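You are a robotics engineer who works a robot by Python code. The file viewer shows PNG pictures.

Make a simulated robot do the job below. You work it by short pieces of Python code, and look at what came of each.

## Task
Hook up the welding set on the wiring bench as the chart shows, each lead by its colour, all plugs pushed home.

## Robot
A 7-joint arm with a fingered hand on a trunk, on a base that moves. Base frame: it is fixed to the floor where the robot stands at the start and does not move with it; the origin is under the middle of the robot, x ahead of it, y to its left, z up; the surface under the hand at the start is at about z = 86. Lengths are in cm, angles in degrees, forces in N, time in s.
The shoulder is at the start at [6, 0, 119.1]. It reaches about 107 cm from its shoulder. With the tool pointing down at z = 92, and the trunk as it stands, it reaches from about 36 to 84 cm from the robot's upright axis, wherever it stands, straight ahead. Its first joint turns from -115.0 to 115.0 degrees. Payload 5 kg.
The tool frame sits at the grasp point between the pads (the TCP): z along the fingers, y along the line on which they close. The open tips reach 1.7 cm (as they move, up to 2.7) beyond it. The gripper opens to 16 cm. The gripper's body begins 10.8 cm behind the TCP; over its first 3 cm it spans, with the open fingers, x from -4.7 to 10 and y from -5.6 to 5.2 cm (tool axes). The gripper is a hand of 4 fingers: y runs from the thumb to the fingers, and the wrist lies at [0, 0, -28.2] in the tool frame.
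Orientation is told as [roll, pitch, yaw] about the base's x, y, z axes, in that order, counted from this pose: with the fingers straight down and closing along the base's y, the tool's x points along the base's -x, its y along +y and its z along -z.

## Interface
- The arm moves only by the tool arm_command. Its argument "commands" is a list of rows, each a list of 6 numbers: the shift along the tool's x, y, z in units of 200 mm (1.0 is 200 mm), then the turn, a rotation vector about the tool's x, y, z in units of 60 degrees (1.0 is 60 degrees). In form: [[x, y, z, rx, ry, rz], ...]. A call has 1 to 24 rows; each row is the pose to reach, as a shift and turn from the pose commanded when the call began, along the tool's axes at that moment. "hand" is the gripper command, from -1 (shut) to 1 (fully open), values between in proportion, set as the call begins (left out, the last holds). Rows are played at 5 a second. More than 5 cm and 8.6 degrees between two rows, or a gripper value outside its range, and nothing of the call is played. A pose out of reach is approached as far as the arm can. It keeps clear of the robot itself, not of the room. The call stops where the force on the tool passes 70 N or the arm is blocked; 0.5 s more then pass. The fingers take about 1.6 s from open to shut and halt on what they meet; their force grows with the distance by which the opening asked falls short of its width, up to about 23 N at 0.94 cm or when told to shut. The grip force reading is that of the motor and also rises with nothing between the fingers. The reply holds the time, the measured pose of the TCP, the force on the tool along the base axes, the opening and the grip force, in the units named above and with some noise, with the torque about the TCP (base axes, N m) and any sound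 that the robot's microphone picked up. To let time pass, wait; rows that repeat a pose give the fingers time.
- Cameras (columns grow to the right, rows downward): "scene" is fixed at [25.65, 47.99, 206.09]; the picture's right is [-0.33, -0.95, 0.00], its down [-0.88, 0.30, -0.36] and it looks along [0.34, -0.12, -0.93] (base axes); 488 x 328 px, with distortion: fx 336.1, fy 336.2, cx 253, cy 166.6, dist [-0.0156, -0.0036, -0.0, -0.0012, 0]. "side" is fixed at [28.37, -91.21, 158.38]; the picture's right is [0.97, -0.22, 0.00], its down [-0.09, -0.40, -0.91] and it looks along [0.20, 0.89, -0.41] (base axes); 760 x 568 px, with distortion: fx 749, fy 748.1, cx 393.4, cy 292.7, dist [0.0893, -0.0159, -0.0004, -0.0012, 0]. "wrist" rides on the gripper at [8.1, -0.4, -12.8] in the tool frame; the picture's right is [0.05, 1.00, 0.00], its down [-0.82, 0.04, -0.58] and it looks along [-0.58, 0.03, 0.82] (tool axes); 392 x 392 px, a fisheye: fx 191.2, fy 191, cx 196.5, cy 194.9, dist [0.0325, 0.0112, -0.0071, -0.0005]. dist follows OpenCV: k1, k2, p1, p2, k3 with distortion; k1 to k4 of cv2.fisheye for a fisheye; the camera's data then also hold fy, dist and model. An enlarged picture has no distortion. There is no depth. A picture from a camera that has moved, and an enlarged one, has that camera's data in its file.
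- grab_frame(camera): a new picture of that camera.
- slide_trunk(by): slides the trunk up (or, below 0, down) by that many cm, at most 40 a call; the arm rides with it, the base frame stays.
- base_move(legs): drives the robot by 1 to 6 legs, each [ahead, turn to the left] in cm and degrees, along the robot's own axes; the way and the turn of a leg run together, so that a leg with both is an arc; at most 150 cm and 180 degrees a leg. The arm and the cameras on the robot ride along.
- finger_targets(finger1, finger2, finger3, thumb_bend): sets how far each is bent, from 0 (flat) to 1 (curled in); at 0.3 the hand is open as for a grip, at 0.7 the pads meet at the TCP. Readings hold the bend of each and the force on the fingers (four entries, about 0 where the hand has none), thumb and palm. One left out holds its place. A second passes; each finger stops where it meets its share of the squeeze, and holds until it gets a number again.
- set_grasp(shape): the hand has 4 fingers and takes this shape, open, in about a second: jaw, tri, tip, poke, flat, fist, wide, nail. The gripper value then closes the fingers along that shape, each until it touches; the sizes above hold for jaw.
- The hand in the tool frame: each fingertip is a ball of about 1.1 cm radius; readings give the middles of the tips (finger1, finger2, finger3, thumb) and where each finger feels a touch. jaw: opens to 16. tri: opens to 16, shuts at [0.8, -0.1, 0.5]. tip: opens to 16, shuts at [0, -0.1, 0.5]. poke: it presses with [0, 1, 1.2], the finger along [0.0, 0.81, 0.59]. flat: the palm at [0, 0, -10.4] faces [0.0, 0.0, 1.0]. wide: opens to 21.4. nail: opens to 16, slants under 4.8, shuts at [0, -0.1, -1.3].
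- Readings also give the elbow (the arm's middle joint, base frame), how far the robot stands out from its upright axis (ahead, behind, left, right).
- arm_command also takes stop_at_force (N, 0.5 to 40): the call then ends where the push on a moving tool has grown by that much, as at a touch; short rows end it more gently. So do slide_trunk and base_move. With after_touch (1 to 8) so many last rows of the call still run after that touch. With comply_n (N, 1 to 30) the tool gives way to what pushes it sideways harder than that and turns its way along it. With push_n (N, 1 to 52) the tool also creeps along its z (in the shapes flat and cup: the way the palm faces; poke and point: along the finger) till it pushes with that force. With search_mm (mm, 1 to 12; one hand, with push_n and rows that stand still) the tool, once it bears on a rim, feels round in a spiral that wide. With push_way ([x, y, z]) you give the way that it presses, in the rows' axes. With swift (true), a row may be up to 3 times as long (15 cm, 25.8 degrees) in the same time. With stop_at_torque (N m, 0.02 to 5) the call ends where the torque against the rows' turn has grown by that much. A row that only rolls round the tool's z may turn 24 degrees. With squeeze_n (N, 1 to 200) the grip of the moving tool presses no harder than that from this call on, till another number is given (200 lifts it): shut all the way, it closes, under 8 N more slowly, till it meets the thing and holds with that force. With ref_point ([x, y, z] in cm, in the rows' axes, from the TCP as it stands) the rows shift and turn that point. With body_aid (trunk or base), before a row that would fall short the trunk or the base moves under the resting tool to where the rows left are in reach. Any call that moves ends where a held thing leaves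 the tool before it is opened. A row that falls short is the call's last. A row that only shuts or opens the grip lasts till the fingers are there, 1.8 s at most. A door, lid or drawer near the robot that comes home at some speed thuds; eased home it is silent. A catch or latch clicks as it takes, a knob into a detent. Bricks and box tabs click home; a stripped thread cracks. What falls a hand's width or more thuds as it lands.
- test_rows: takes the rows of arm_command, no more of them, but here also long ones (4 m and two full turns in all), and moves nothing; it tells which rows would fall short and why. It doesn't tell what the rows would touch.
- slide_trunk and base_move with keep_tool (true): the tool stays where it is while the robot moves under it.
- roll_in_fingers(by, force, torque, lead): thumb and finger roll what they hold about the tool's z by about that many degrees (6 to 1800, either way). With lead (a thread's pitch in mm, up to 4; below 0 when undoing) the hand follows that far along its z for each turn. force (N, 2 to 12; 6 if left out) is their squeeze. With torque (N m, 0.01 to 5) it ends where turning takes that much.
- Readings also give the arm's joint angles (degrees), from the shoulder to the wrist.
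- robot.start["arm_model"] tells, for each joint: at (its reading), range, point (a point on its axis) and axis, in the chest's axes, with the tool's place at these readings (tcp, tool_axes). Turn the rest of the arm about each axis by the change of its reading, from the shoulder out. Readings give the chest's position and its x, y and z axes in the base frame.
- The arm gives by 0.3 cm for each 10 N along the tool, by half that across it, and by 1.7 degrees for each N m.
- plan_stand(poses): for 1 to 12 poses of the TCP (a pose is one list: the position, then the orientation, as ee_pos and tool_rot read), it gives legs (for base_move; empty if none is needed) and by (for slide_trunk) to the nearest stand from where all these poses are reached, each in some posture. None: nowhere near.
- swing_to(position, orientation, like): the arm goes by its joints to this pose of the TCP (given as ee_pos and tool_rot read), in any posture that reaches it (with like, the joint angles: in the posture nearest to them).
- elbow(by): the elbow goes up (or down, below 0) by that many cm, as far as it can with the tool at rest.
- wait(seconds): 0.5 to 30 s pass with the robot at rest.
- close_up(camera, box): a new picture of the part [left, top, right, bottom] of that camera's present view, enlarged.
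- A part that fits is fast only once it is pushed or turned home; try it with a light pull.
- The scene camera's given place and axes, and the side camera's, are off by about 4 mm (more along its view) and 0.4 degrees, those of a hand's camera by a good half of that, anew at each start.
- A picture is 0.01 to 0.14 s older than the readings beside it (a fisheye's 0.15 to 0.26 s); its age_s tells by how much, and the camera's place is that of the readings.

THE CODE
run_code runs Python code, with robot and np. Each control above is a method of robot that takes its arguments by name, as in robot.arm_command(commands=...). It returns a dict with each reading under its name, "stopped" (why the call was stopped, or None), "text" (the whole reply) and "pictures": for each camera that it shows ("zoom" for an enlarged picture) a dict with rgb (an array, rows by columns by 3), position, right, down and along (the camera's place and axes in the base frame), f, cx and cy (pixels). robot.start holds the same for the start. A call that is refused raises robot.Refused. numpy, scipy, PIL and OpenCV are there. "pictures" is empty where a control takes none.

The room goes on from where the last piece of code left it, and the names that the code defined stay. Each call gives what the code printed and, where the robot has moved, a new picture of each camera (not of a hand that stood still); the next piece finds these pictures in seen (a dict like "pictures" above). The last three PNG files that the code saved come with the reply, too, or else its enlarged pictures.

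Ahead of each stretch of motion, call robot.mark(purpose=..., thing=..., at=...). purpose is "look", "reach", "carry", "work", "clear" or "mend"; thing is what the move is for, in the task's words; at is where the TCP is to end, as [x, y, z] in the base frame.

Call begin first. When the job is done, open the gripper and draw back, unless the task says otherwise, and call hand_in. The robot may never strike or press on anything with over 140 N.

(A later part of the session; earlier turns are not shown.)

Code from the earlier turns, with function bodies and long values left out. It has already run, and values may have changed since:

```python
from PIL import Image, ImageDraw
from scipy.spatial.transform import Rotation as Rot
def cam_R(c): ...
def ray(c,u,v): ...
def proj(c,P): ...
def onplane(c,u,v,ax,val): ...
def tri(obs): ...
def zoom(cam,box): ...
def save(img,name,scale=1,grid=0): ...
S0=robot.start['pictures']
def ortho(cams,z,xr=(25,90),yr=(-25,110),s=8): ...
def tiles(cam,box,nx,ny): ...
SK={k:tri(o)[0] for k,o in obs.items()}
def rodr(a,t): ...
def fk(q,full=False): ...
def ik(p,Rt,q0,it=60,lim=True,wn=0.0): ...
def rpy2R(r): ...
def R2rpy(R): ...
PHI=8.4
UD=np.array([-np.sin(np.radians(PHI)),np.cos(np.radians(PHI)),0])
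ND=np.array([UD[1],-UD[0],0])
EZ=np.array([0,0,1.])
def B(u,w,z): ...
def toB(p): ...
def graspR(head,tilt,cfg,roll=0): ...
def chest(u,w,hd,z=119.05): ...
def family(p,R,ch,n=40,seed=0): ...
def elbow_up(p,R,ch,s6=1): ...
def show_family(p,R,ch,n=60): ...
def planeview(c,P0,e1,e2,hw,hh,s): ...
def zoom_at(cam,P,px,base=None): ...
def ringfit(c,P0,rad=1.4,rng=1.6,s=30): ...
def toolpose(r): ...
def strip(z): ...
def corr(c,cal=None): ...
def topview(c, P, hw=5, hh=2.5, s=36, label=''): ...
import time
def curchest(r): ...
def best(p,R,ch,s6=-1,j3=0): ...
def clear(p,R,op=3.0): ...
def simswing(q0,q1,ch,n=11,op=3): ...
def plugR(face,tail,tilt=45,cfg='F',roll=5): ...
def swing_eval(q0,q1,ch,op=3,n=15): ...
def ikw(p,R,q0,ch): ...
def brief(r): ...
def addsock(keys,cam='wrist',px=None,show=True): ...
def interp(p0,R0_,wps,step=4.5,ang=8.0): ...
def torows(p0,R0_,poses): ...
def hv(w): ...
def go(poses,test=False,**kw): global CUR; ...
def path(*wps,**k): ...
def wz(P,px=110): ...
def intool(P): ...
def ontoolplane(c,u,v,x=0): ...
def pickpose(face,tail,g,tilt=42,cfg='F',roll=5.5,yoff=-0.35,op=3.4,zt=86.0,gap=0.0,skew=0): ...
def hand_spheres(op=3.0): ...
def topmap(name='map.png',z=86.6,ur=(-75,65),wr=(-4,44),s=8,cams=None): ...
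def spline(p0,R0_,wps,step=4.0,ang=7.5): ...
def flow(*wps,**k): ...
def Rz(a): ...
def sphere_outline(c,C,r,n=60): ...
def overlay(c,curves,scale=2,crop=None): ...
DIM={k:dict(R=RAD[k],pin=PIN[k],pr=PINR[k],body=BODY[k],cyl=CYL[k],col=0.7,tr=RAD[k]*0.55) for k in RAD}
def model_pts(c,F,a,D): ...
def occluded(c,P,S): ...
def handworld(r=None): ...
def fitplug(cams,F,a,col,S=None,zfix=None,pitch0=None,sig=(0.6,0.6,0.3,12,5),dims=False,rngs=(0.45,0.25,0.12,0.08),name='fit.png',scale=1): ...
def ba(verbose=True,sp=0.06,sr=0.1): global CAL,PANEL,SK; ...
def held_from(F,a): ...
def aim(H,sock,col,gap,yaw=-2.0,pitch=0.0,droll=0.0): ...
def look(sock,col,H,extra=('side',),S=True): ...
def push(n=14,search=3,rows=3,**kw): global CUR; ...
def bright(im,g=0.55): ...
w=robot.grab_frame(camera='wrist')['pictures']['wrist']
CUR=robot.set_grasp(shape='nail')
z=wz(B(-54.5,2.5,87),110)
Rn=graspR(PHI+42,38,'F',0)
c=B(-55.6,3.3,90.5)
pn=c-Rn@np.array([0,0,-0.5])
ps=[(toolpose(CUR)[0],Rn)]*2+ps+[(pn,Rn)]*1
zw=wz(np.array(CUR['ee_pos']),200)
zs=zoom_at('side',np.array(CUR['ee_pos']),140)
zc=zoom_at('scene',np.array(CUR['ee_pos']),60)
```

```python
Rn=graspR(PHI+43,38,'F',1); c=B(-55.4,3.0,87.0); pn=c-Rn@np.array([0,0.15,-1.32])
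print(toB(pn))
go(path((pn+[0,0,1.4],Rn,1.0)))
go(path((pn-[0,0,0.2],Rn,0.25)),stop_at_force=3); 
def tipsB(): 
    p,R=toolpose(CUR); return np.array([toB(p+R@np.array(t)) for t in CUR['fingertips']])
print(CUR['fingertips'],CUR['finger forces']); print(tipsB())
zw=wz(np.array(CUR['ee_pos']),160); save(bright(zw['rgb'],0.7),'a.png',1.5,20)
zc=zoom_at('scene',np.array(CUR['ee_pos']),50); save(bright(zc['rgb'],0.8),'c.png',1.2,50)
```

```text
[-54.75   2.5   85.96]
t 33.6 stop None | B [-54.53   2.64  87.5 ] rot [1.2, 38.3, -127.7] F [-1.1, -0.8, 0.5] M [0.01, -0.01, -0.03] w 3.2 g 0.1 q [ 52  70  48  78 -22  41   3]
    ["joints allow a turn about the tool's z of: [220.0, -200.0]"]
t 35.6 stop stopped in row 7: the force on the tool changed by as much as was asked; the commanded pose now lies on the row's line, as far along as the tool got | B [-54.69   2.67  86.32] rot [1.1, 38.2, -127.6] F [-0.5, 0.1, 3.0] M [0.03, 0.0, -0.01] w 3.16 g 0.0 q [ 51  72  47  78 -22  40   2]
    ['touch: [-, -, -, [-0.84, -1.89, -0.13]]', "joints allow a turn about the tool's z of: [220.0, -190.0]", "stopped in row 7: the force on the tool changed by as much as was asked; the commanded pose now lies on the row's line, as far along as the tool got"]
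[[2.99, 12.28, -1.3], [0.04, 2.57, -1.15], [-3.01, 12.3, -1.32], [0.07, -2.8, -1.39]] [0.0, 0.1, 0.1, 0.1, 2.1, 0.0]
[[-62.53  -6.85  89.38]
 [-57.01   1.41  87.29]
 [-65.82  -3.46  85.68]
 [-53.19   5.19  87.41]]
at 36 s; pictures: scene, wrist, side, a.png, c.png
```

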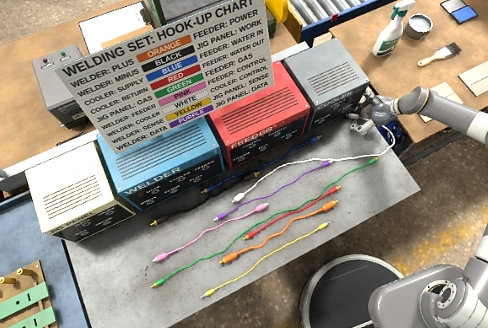

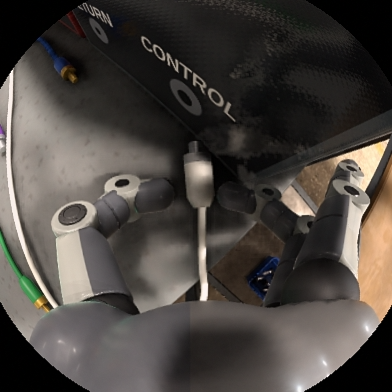

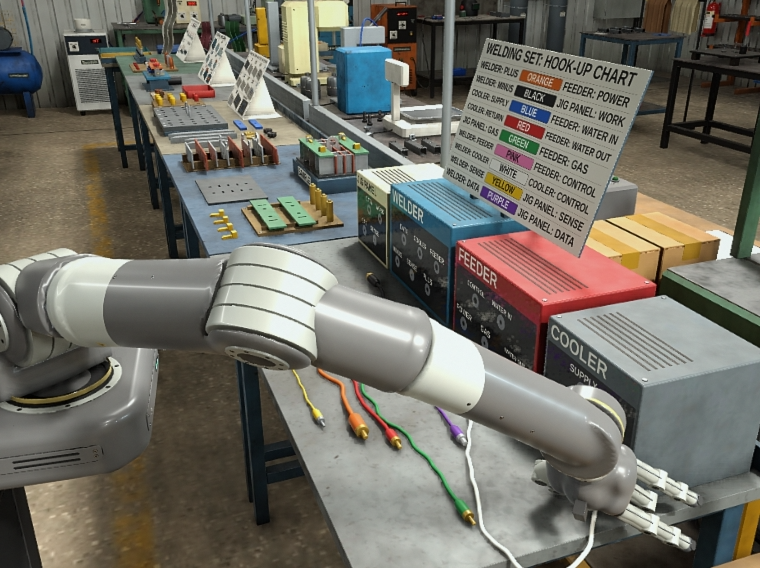

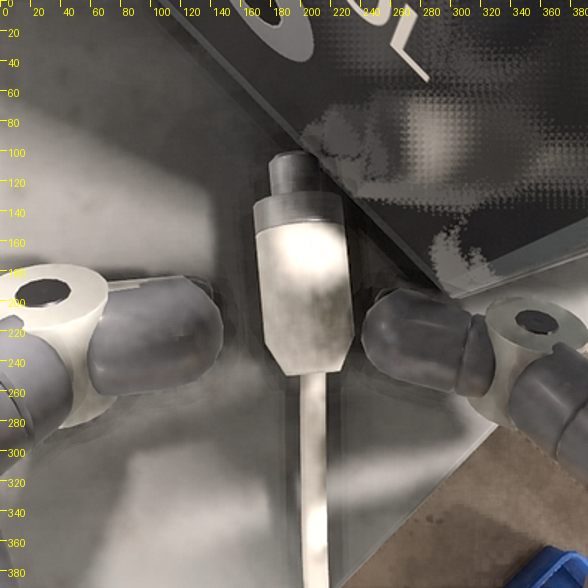

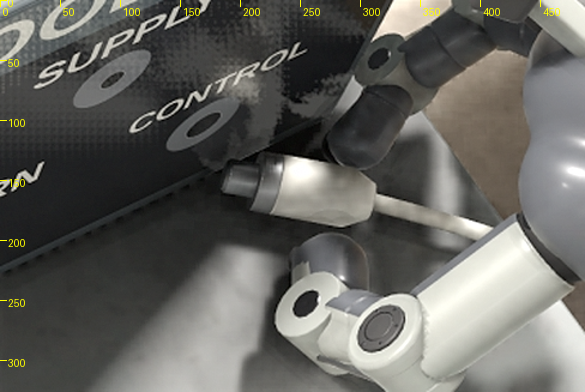

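```python
p,R=toolpose(CUR); a=Rz(43)@ND; pn=p+a*0.3+R[:,1]*0.15
go([(pn,R)]*6,hand=-1); print(CUR['fingertips'],CUR['finger forces'],CUR['bend']); print(tipsB())
zw=wz(np.array(CUR['ee_pos']),130); save(bright(zw['rgb'],0.7),'a.png',1.5,20)
zc=zoom_at('scene',np.array(CUR['ee_pos']),50); save(bright(zc['rgb'],0.8),'c.png',1.2,50)
```

```text
t 37.3 stop None | B [-54.83   2.26  86.27] rot [1.1, 38.3, -127.7] F [-0.7, -3.4, 1.0] M [0.06, -0.04, -0.12] w 1.48 g 23.4 q [ 51  72  47  77 -21  40   3]
    ['mean force: [-1.39, -2.35, 1.03]', 'touch: [-, [0.09, 1.19, -1.36], -, [-0.02, -1.21, -1.11]]', "joints allow a turn about the tool's z of: [220.0, -190.0]"]
[[3.05, 10.69, -0.08], [0.0, 1.6, -1.33], [-3.04, 10.72, -0.05], [0.05, -2.29, -1.35]] [0.0, 22.0, 0.1, 0.0, 19.4, 0.0] [0.16, 0.73, 0.16, 0.56]
[[-60.99  -6.75  88.38]
 [-56.55   1.77  87.34]
 [-64.31  -3.34  84.59]
 [-53.69   4.42  87.33]]
at 37 s; pictures: scene, wrist, side, a.png, c.png
```

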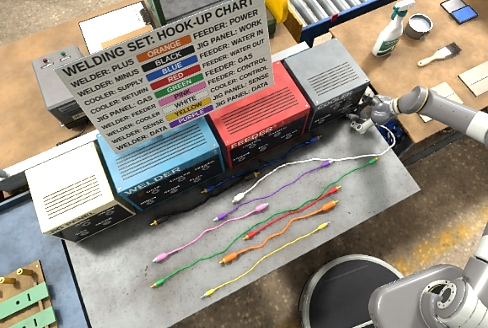

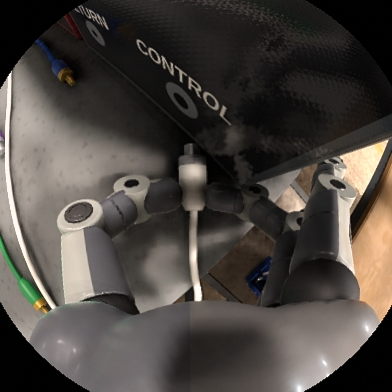

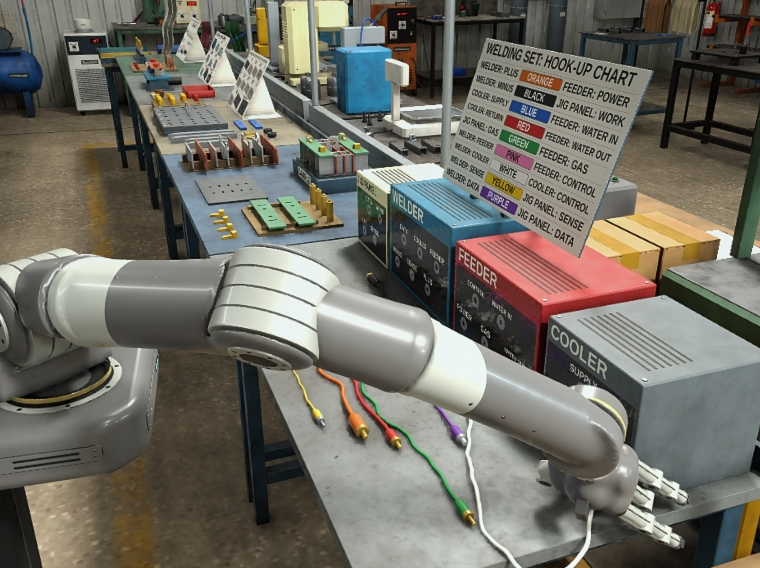

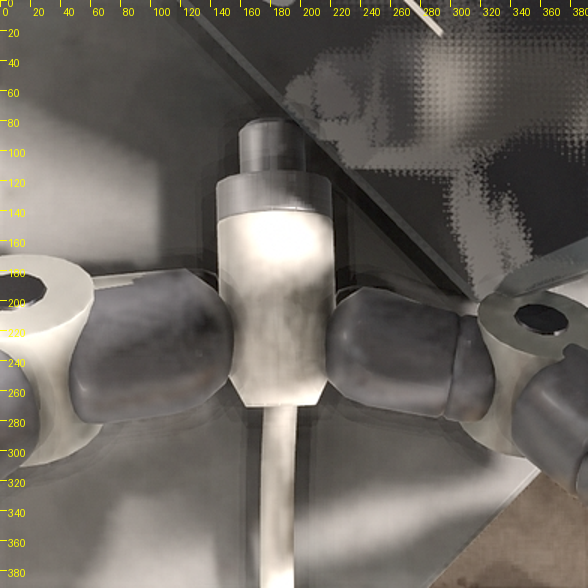

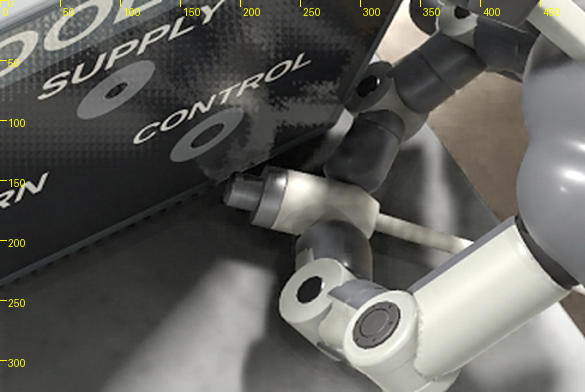

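```python
robot.mark(purpose='carry', thing='white lead, right plug to COOLER CONTROL', at=(SK['C_CONTROL']-4*ND).tolist())
p,R=toolpose(CUR); a=Rz(44)@ND
H=held_from(B(-53.15,0.98,87.08),a); print(H)
pt,Rt=aim(H,'C_CONTROL','white',1.6,yaw=0,droll=0)
ps=flow((p-ND*0.8+[0,0,1.2],R),(p-ND*2.5+[0,0,4.2]+UD*0.8,Rz(-12)@R),(pt,Rt),step=1.2,ang=6); print(len(ps))
go(ps+[(pt,Rt)]); print(CUR['fingertips'],CUR['finger forces'],CUR['bend']); print(tipsB())
def hand_spheres(op=3.0,ft=None):
    """nail shape"""
    S=[]
    def cap(a,b,r,n=5):
        for t in np.linspace(0,1,n): S.append([*(np.array(a)*(1-t)+np.array(b)*t),r])
    for i,x in ((0,3),(2,-3)):
        tip=np.array([x,12.25,-1.25]) if ft is None else np.array(ft[i]); d=tip-[x,12.25,-1.25]
        cap([x,3.8,-10.4],np.array([x,7.9,-6.3])+0.4*d,1.2); cap(np.array([x,7.9,-6.3])+0.4*d,np.array([x,10.6,-3.1])+0.75*d,1.15); cap(np.array([x,10.6,-3.1])+0.75*d,tip,1.12,3)
    h=op/2+1.1; f=h-0.25; t=h+0.25
    fk1=[0,5.9+0.45*f,-5.3]; fk2=[0,f+2.5,-2.0]; tk1=[0,-(6.2+0.45*t),-5.9]; tk2=[0,-(t+2.5),-1.7]
    cap([0,3.8,-10.4],fk1,1.2); cap(fk1,fk2,1.15); cap(fk2,[0,f,-1.25],1.1,3)
    cap([0,-3.0,-10.4],tk1,1.42); cap(tk1,tk2,1.25); cap(tk2,[0,-t,-1.38],1.2,3)
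    for x in (-2.2,2.2):
        for y in (-2.8,2.5): cap([x,y,-13],[x,y,-16],2.8,2)
    cap([5,0,-14],[8.9,-0.4,-14],1.0,3); S.append([8.8,-0.4,-13.6,2.0]); S.append([-6,0,-14.5,1.6])
    cap([0,0,-19],[0,0,-24],4,3); S.append([0,0,-28.2,6.5])
    S+= [[x,-t+0.85,-0.2,0.1] for x in (-0.8,0.8)]+[[x,f-0.9,-0.25,0.1] for x in (-0.65,0.65)]
    return np.array(S)
def handworld(r=None):
    r=r or CUR; p,R=toolpose(r); ft=np.array(r['fingertips']); S=hand_spheres(ft[1,1]-ft[3,1]-2.2,ft).copy(); S[:,:3]=S[:,:3]@R.T+p; return S
F,a,P,zw=look('C_CONTROL','white',H,('side','scene')); save(bright(zw['rgb'],0.7),'a.png',1.3)
```

```text
(array([ 2.14, -0.34,  0.65]), array([ 0.78, -0.01,  0.62]))
10
t 40.0 stop None | B [-50.55   4.22  90.14] rot [1.4, 38.1, -171.7] F [0.3, 0.2, -0.2] M [-0.02, 0.0, 0.04] w 1.26 g 10.5 q [ 30  46  23 107  14  -7  53]
    ['touch: [-, [-0.05, 0.79, -1.21], -, [0.08, -1.14, -1.05]]', "joints allow a turn about the tool's z of: [190.0, -360.0]"]
[[3.04, 10.33, 0.2], [-0.02, 1.57, -1.25], [-2.94, 10.32, 0.21], [0.05, -2.29, -1.35]] [0.0, 12.8, 0.0, 0.0, 12.0, 0.0] [0.19, 0.72, 0.19, 0.56]
[[-60.89   1.88  92.06]
 [-52.09   5.04  91.14]
 [-60.87   6.58  88.36]
 [-48.23   4.98  91.19]]
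white face B [-50.28   2.03  90.56] head 4.4 pitch -1.9 sd [0.01 0.01 0.01 0.35 0.77] n [52, 15, 47] {}
ring [-50.77  -0.35  90.74] 1.43 20.0 72 nominal [-50.59  -0.35  91.  ] tip [-50.2    1.04  90.53]
at 40 s; pictures: scene, wrist, side, fit.png, a.png
```

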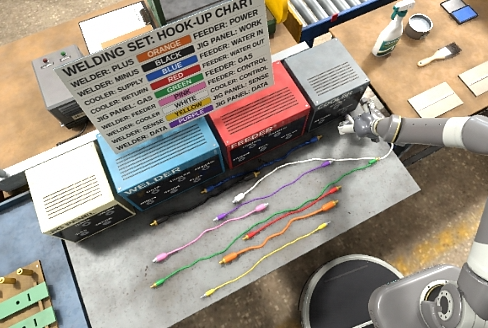

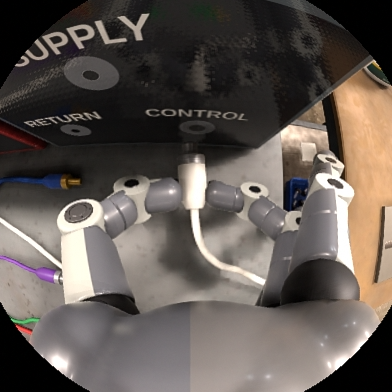

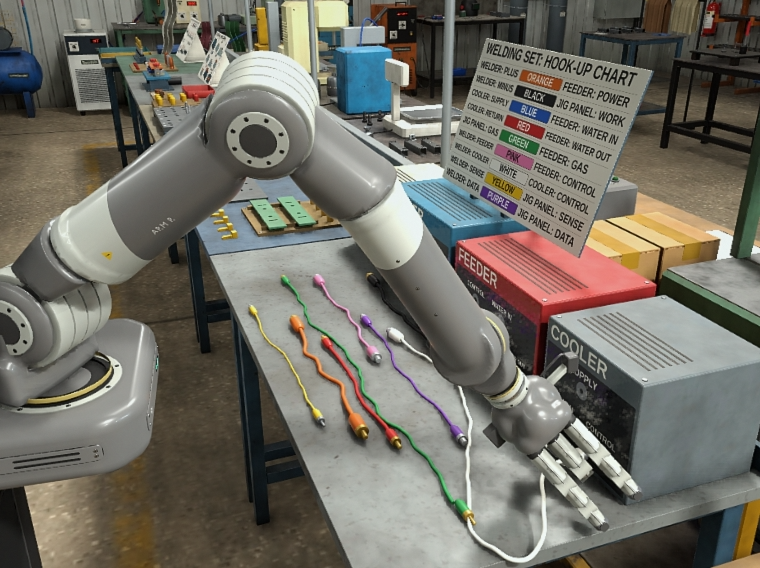

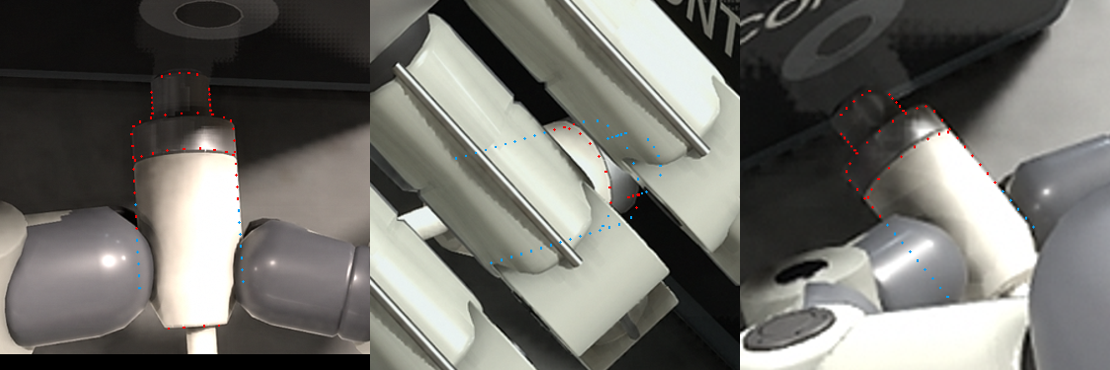

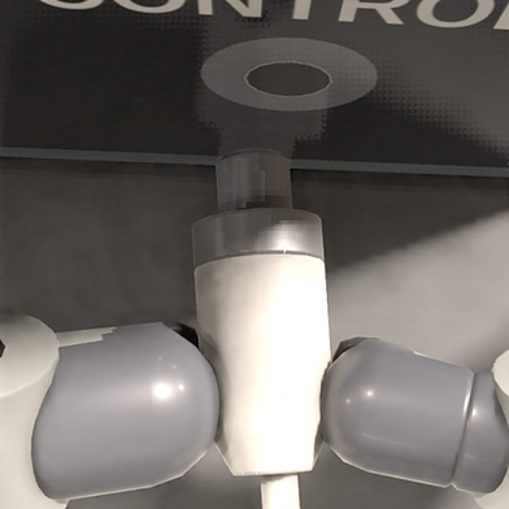

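```python
for i in range(2):
    zk=wz(SK['C_CONTROL']-ND*1.5,100); o=ringfit(corr(zk),SK['C_CONTROL'],rng=0.5); print(toB(o[1]),o[2],zk['position'],zk['along'],zk['right'])
p,R=toolpose(CUR); print('expected',p+R@np.array([8.1,-0.4,-12.8]))
zs=zoom_at('side',F-a*1.5,100); cs=corr(zs)
cv=[]
for dz,pt_,col in ((0,0,(255,0,0)),(0.4,2,(0,255,0))):
    a2=a+EZ*np.radians(pt_); a2/=np.linalg.norm(a2); Pm=model_pts(cs,F+EZ*dz,a2,DIM['white'])[0]; cv.append((proj(cs,Pm),col)); cv.append((proj(cs,F+EZ*dz-a2*4.1),col))
c=proj(cs,F-a*1.5); cs2=dict(cs); cs2['rgb']=bright(cs['rgb'],0.6)
overlay(cs2,cv,2.5,[c[0]-170,c[1]-110,c[0]+170,c[1]+110]).save('b.png')
```

```text
[-50.66  -0.35  90.85] 1.4234878037151835 [ 72.81  -7.9  105.15] [ 0.05 -0.04 -1.  ] [ 0.17 -0.98  0.05]
[-50.66  -0.35  90.85] 1.4232593507192408 [ 72.81  -7.9  105.15] [ 0.05 -0.04 -1.  ] [ 0.17 -0.98  0.05]
expected [ 72.85  -7.75 105.2 ]
at 41 s; pictures: b.png
```

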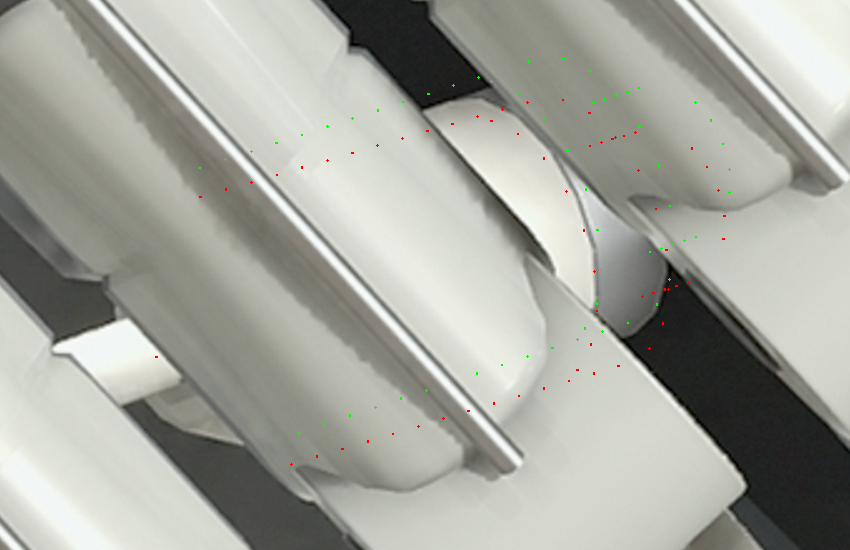

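```python
c0=S0['wrist']; p0_,R0_=toolpose(robot.start)
Tc=[]
for r_ in (robot.start,):
    p_,R_=toolpose(r_); c_=r_['pictures']['wrist']; Tc.append((R_.T@(c_['position']-p_),R_.T@cam_R(c_).T))
print(Tc)
WP=np.array([8.1,-0.4,-12.8]); WR=Tc[0][1]
def settle(t=0.8):
    global CUR
    time.sleep(t); c=robot.grab_frame(camera='wrist')['pictures']['wrist']
    R=cam_R(c).T@WR.T; R=Rot.from_matrix(R).as_matrix(); p=np.array(c['position'])-R@Tc[0][0]
    d=p-np.array(CUR['ee_pos']); CUR=dict(CUR); CUR['ee_pos']=p.tolist(); CUR['tool_rot']=R2rpy(R).tolist(); CUR['pictures']={'wrist':c}
    return d
print('settled by',settle(0.1),CUR['tool_rot'])
zw=wz(F-a*0.8,100); cw=corr(zw)
F2,a2,d=fitplug([cw],B(-50.2,2.0,90.8),Rz(4)@ND,'white',handworld(),sig=(.3,.3,.01,4,0.1),rngs=(0.25,0.12,0.08))
Pr=ringfit(cw,SK['C_CONTROL'],rng=0.5)[1]; Pr=onplane(cw,*proj(cw,Pr),2,91.0); print('ring',toB(Pr))
```

```text
[(array([  8.13,  -0.42, -12.89]), array([[ 0.05, -0.81, -0.58],
       [ 1.  ,  0.04,  0.03],
       [ 0.  , -0.58,  0.82]]))]
settled by [ 0.01 -0.2  -0.14] [1.5720809735590577, 38.13253677906193, -171.66456716709374]
white face B [-50.23   2.09  90.8 ] head 5.4 pitch 0.0 sd [0.01 0.01 0.01 0.28 0.1 ] n [54] {}
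ring [-50.65  -0.29  91.  ]
at 41 s; pictures: fit.png
```

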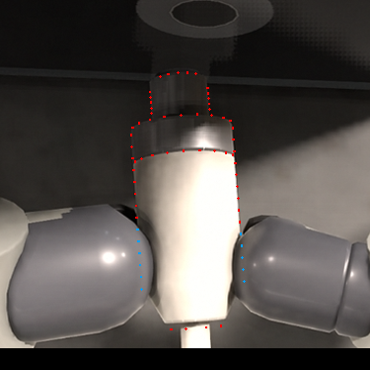

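```python
H=held_from(F2,a2); SKc=dict(SK); SK['C_CONTROL']=Pr.copy()
pt,Rt=aim(H,'C_CONTROL','white',0.45,yaw=0.8)
robot.mark(purpose='work', thing='white plug into COOLER CONTROL', at=(pt+1.45*ND).tolist())
go(path((pt,Rt,0.5))+[(pt,Rt)]); print(settle())
zw=wz(SK['C_CONTROL']-ND*2,100); cw=corr(zw); p,R=toolpose(CUR)
F2,a2,d=fitplug([cw],p+R@H[0],R@H[1],'white',handworld(),sig=(.3,.3,.01,4,0.1),rngs=(0.25,0.12,0.08),scale=1.4)
o=ringfit(cw,SK['C_CONTROL'],rng=0.4); Pr=onplane(cw,*o[0],2,91.0); print('ring',toB(Pr),o[2:], 'tip',toB(F2+a2*1.0))
```

```text
t 41.8 stop None | B [-50.97   3.32  90.28] rot [1.3, 38.4, -176.4] F [0.1, -0.1, -1.2] M [-0.01, 0.0, 0.0] w 1.27 g 10.2 q [ 24  45  18 106  19  -9  56]
    ['touch: [-, [-0.1, 0.81, -1.19], -, [0.08, -1.2, -1.02]]', "joints allow a turn about the tool's z of: [180.0, -360.0]"]
[ 0.1   0.01 -0.05]
white face B [-50.65   1.03  91.04] head 0.6 pitch 0.5 sd [0.01 0.01 0.01 0.3  0.1 ] n [53] {}
ring [-50.52  -0.4   91.  ] (np.float64(1.3762724708134313), np.float64(16.492000675296968), 55) tip [-50.63   0.03  91.05]
at 42 s; pictures: scene, wrist, side, fit.png
```

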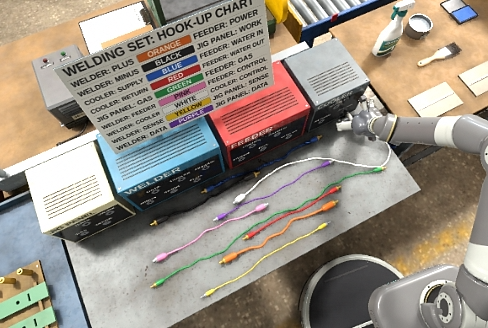

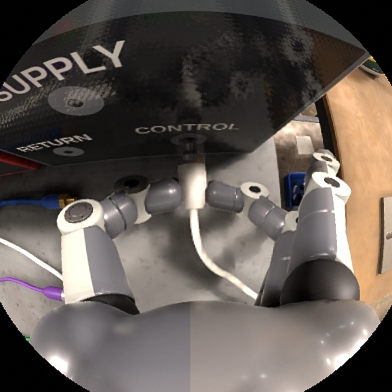

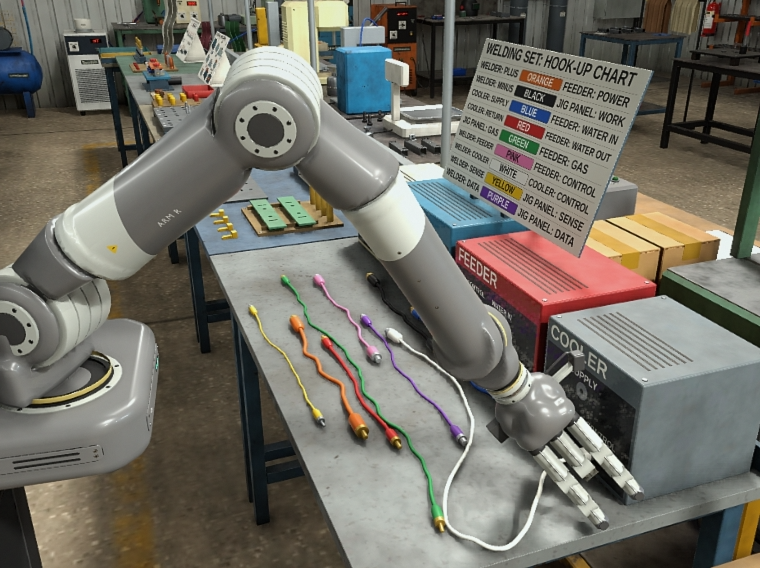

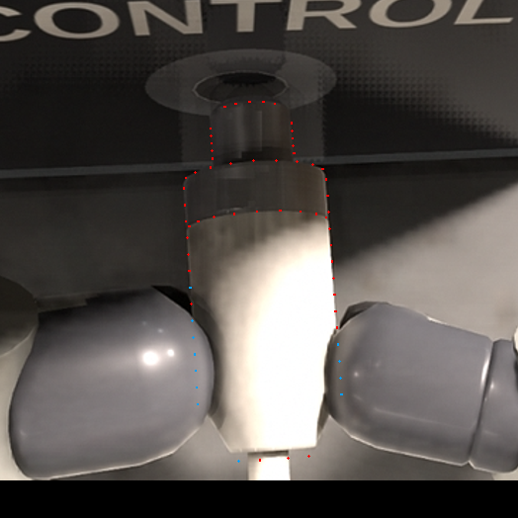

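```python
p,R=toolpose(CUR); p1=p+UD*0.1+ND*0.15-EZ*0.03
go([(p1,R)]+interp(p1,R,[(p1+ND*1.5,R,0.15)]),stop_at_force=7); print('went',toB(CUR['ee_pos'])-toB(p),CUR['fingertips'],CUR['finger forces'])
print(settle()); zw=wz(SK['C_CONTROL']-ND*1.5,100); cw=corr(zw); p,R=toolpose(CUR)
cw['rgb']=bright(cw['rgb'],0.6)
F2,a2,d=fitplug([cw],p+R@H[0],R@H[1],'white',handworld(),sig=(.3,.3,.01,4,0.1),rngs=(0.25,0.12,0.08),scale=1.4)
```

```text
t 44.3 stop stopped in row 10: the force on the tool changed by as much as was asked; the commanded pose now lies on the row's line, as far along as the tool got | B [-50.64   2.33  90.46] rot [1.4, 38.5, -176.3] F [-1.0, -0.7, 0.6] M [0.03, -0.06, 0.02] w 1.26 g 22.7 q [ 23  46  17 105  20  -8  56]
    ['touch: [-, [-0.09, 0.74, -1.2], -, [0.07, -1.14, -1.02]]', "joints allow a turn about the tool's z of: [180.0, -360.0]", "stopped in row 10: the force on the tool changed by as much as was asked; the commanded pose now lies on the row's line, as far along as the tool got"]
went [ 0.34 -0.89  0.23] [[3.06, 10.28, 0.2], [0.07, 1.6, -1.17], [-3.04, 10.28, 0.17], [-0.03, -2.12, -1.37]] [0.0, 20.3, 0.0, 0.0, 19.8, 0.1]
[ 0.06 -0.19 -0.15]
white face B [-50.6    0.17  91.11] head -1.2 pitch 0.4 sd [0.01 0.01 0.01 0.34 0.1 ] n [53] {}
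at 44 s; pictures: scene, wrist, side, fit.png
```

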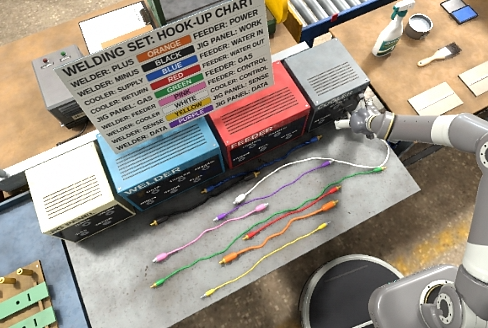

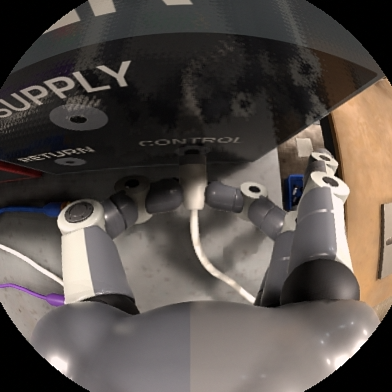

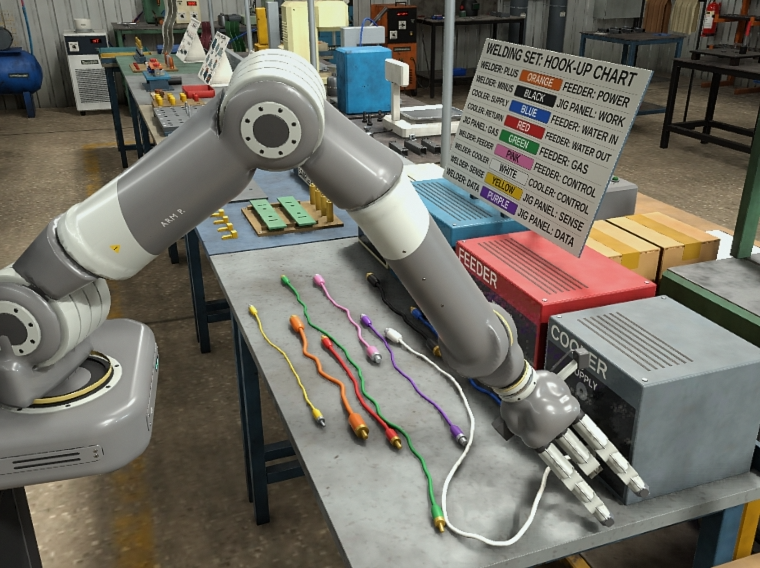

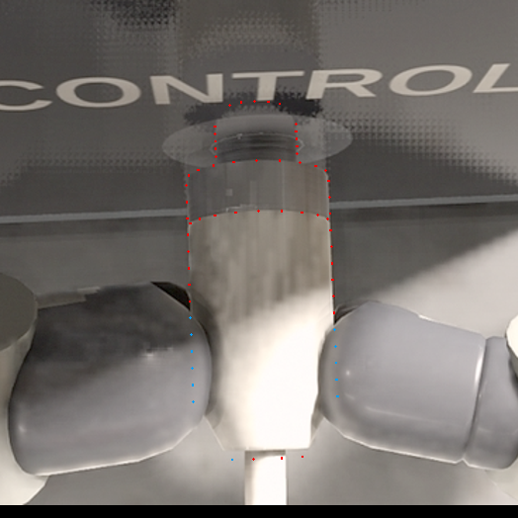

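```python
p,R=toolpose(CUR)
go(path((p+ND*1.5,R,0.15)),stop_at_force=22); print('went',toB(CUR['ee_pos'])-toB(p),CUR['fingertips'],CUR['finger forces'])
print(settle()); zw=wz(SK['C_CONTROL']-ND*1.5,100); cw=corr(zw); p,R=toolpose(CUR)
cw['rgb']=bright(cw['rgb'],0.6)
F2,a2,d=fitplug([cw],p+R@H[0]-ND*0.15,R@H[1],'white',handworld(),sig=(.3,.3,.01,4,0.1),rngs=(0.35,0.25,0.12,0.08),scale=1.4)
```

```text
t 46.4 stop None | B [-50.66   1.77  90.24] rot [1.2, 38.3, -176.2] F [-18.7, -1.0, 1.4] M [0.02, -0.14, 0.18] w 1.38 g 23.1 q [ 22  46  16 103  20  -6  55]
    ['touch: [-, [0.02, 0.91, -1.21], -, [0.31, -1.09, -0.66]]', "joints allow a turn about the tool's z of: [190.0, -360.0]", 'heard: snap']
went [ 0.18 -0.52 -0.07] [[2.98, 10.55, 0.03], [-0.05, 1.57, -1.3], [-2.97, 10.62, -0.05], [0.01, -2.06, -1.51]] [0.0, 24.6, 0.0, 0.0, 25.5, 0.0]
[ 0.04 -0.17 -0.12]
white face B [-50.61  -0.29  90.92] head -1.1 pitch 0.2 sd [0.01 0.01 0.01 0.63 0.1 ] n [42] {}
at 46 s; pictures: scene, wrist, side, fit.png
```

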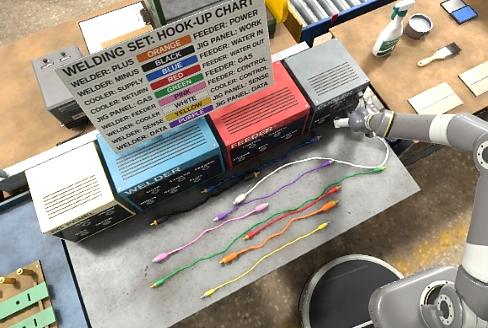

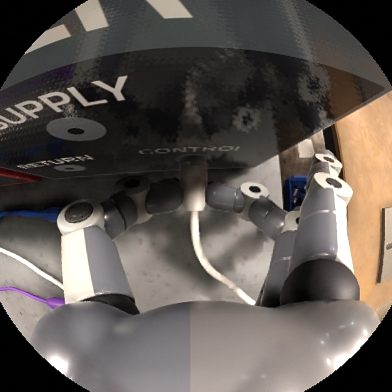

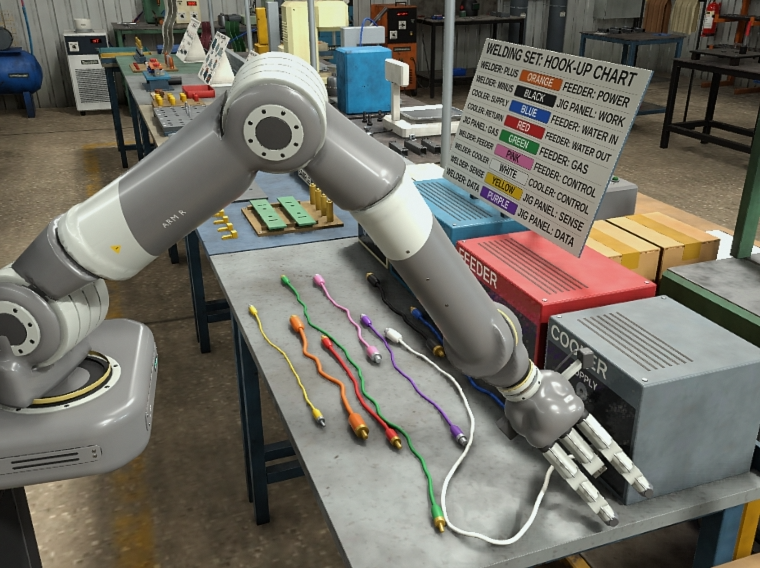

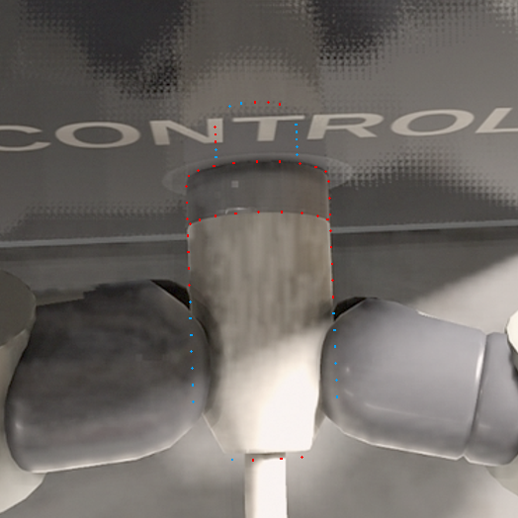

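```python
CUR=robot.finger_targets(finger1=0,finger3=0); brief(CUR); print(CUR['fingertips'],CUR['finger forces'],CUR['bend'])
p,R=toolpose(CUR); f=-np.array(CUR['contact_force'])@ND; back=0.05*max(f,0)+0.22; print('push',f,'back',back)
go(path((p-ND*back,R,0.35))+[(p-ND*back,R)]*2); print('went',toB(CUR['ee_pos'])-toB(p),CUR['fingertips'],CUR['finger forces'],CUR['bend'])
Image.new('RGB',(8,8)).save('n.png')
```

```text
t 47.3 stop None | B [-50.69   1.75  90.22] rot [1.2, 38.3, -176.2] F [-19.6, -0.1, 1.1] M [0.03, -0.16, 0.21] w 12.04 g 25.2 q [ 22  46  16 103  20  -6  55]
    ['mean force: [-19.54, -0.89, 1.23]', 'touch: [-, [0.03, 0.73, -1.06], -, [0.47, -1.18, -0.83]]']
[[3.07, 11.0, -0.32], [-0.05, 1.57, -1.3], [-3.05, 11.0, -0.29], [0.01, -2.06, -1.51]] [0.0, 25.1, 0.0, 0.0, 25.8, 0.0] [0.13, 0.73, 0.13, 0.56]
push 19.404346028930814 back 1.1902173014465407
t 48.6 stop None | B [-50.72   1.85  90.5 ] rot [1.4, 38.5, -176.2] F [4.5, 1.0, -1.2] M [-0.02, 0.04, 0.06] w 12.03 g 19.5 q [ 22  46  17 104  20  -7  55]
    ['mean force: [3.65, 0.89, -0.53]', 'touch: [-, [-0.05, 0.75, -1.21], -, [0.12, -1.23, -0.92]]', "joints allow a turn about the tool's z of: [180.0, -360.0]"]
went [-0.03  0.11  0.28] [[3.07, 11.0, -0.32], [0.04, 1.51, -1.33], [-3.05, 11.0, -0.29], [0.0, -2.2, -1.43]] [0.1, 19.8, 0.0, 0.0, 20.0, 0.0] [0.13, 0.73, 0.13, 0.56]
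at 49 s; pictures: scene, wrist, side, n.png
```

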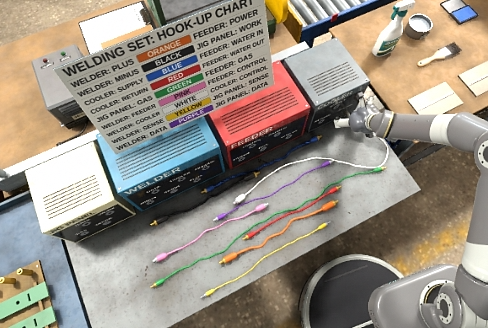

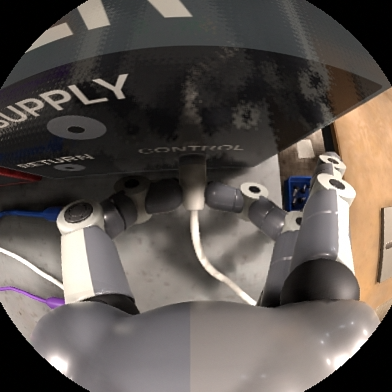

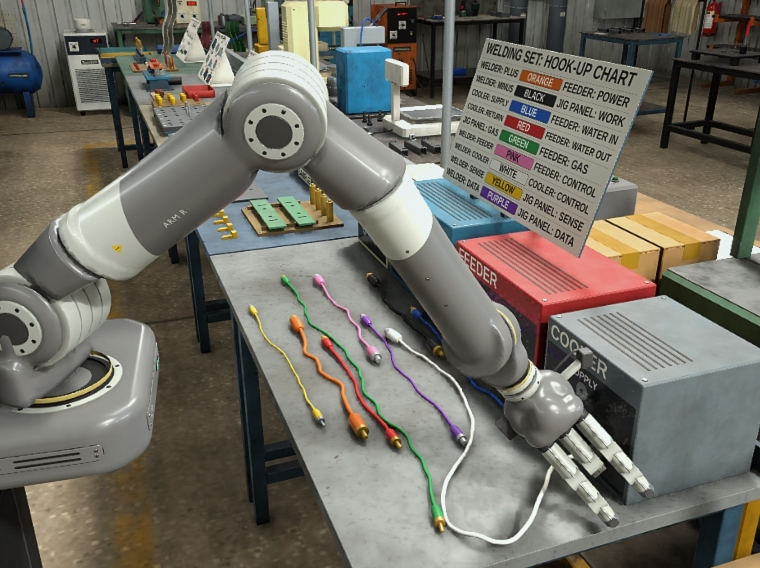

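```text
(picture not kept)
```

```python
SK=dict(SKc); DONE=['C_CONTROL']
pn=B(-42,21,103)
robot.mark(purpose='clear', thing='white plug in COOLER CONTROL', at=pn.tolist())
p,R=toolpose(CUR)
ps=[(p+ND*0.2,R)]*3+spline(p,R,[(p-ND*1.6+EZ*2.4,R),(B(-49,9,98),R),(pn,Rz(15)@R)],step=2.8)
go(ps,hand=hv(3.8)); print(CUR['fingertips'],CUR['shape'])
zc=zoom_at('scene',SK['C_CONTROL']-ND*2,60); save(bright(zc['rgb'],0.7),'c.png')
zs=zoom_at('side',SK['C_CONTROL']-ND*2,126); save(bright(zs['rgb'],0.7),'b.png')
topmap()
```

```text
t 51.9 stop None | B [-42.02  21.06 102.96] rot [1.3, 38.1, -161.5] F [-0.4, -0.8, 0.0] M [0.0, 0.02, -0.02] w 3.74 g 0.1 q [ 72  21  65 138   7  -2  52]
    ["joints allow a turn about the tool's z of: [200.0, -320.0]"]
[[3.01, 12.4, -1.48], [-0.06, 2.95, -1.16], [-2.93, 12.4, -1.53], [0.02, -3.15, -1.41]] nail
at 52 s; pictures: scene, wrist, side, c.png, b.png, map.png
```

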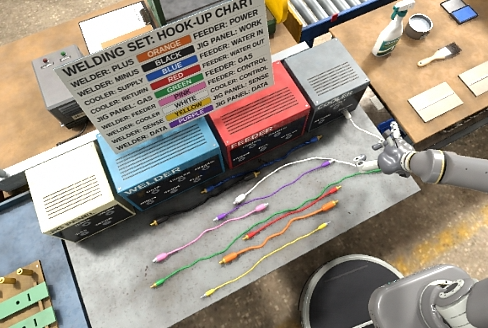

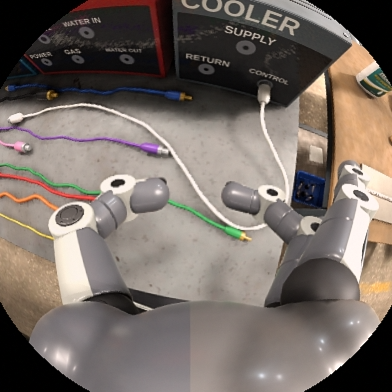

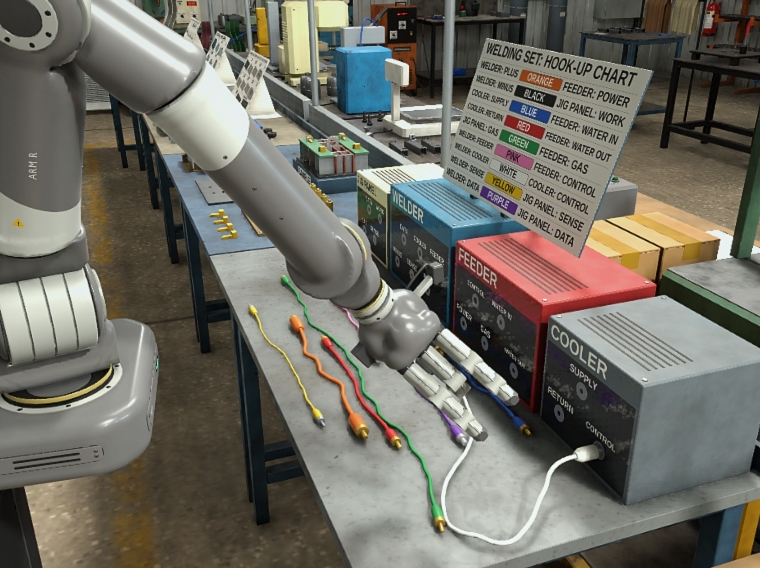

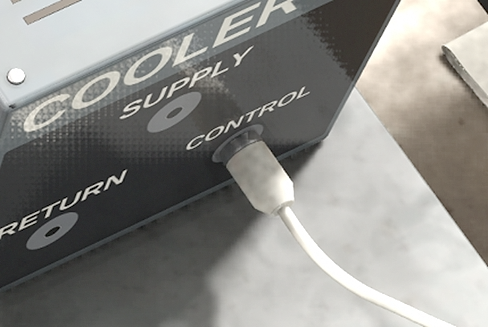

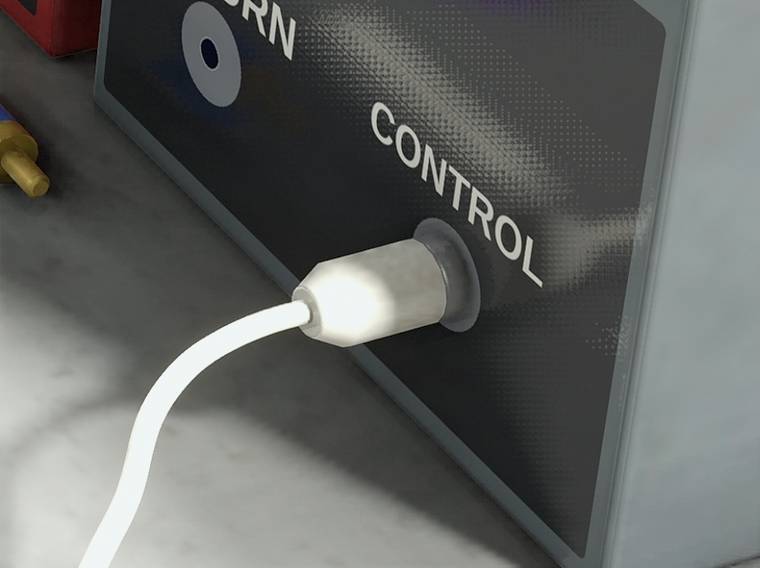

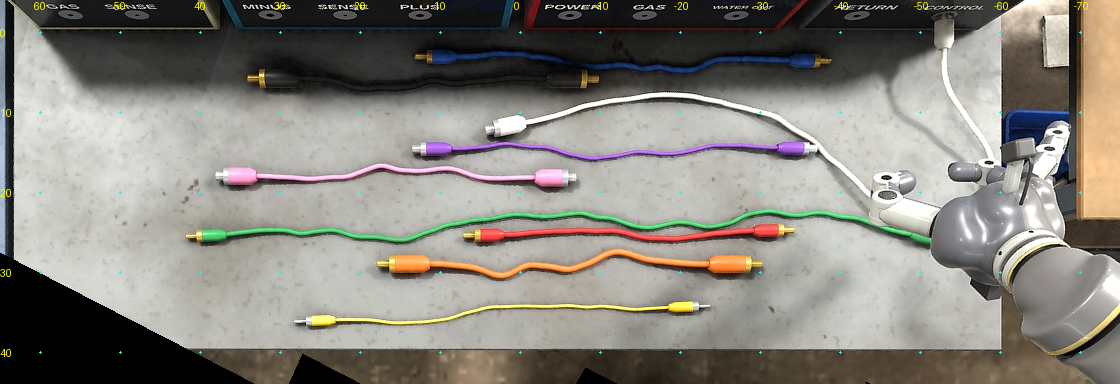

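```python
tg=B(2,78,0); cp=np.array(CUR['chest position']); d=tg[:2]-cp[:2]; hd=np.degrees(np.arctan2(d[1],d[0])); print(tg,hd,np.linalg.norm(d))
robot.mark(purpose='reach', thing='green lead, left plug', at=B(38.3,25.4,87).tolist())
CUR=robot.base_move(legs=[[0,float(hd)],[float(np.linalg.norm(d)),0],[0,float(PHI-hd)]]); brief(CUR); print(CUR['robot x, y, heading'],CUR['chest position'],CUR['chest axes'])
settle(); seen['wrist']=CUR['pictures']['wrist']
addsock(['F_POWER','F_GAS','F_CONTROL','F_WIN','W_PLUS','W_FEEDER','F_WOUT'])
topmap()
```

```text
[-6.21 32.97  0.  ] 100.71206116387393 33.577991038819526
t 62.2 stop None | B [  3.22  22.09 102.93] rot [1.2, 38.2, -150.5] F [-0.3, -0.4, 0.0] M [0.0, 0.0, -0.03] w 3.74 g 0.1 q [ 72  21  65 138   7  -2  52]
[-6.74, 33.58, 11.0] [-6.91, 33.4, 118.9] [[0.9811, 0.1934, -0.0001], [-0.1934, 0.9811, -0.0002], [0.0, 0.0002, 1.0]]
F_POWER wrist off [-0.05 -0.    0.11] 1.42 20.0 72 True
F_GAS wrist off [-0.05 -0.    0.11] 1.42 20.0 72 True
F_CONTROL wrist off [-0.05  0.    0.1 ] 1.42 20.0 72 True
F_WIN wrist off [-0.09 -0.    0.11] 1.42 20.0 71 True
W_PLUS wrist off [-0.05 -0.    0.13] 1.41 20.0 72 True
W_FEEDER wrist off [-0.03 -0.    0.11] 1.41 20.0 72 True
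F_WOUT wrist off [-0.09  0.    0.1 ] 1.42 20.0 72 True
at 62 s; pictures: scene, wrist, side, map.png
```

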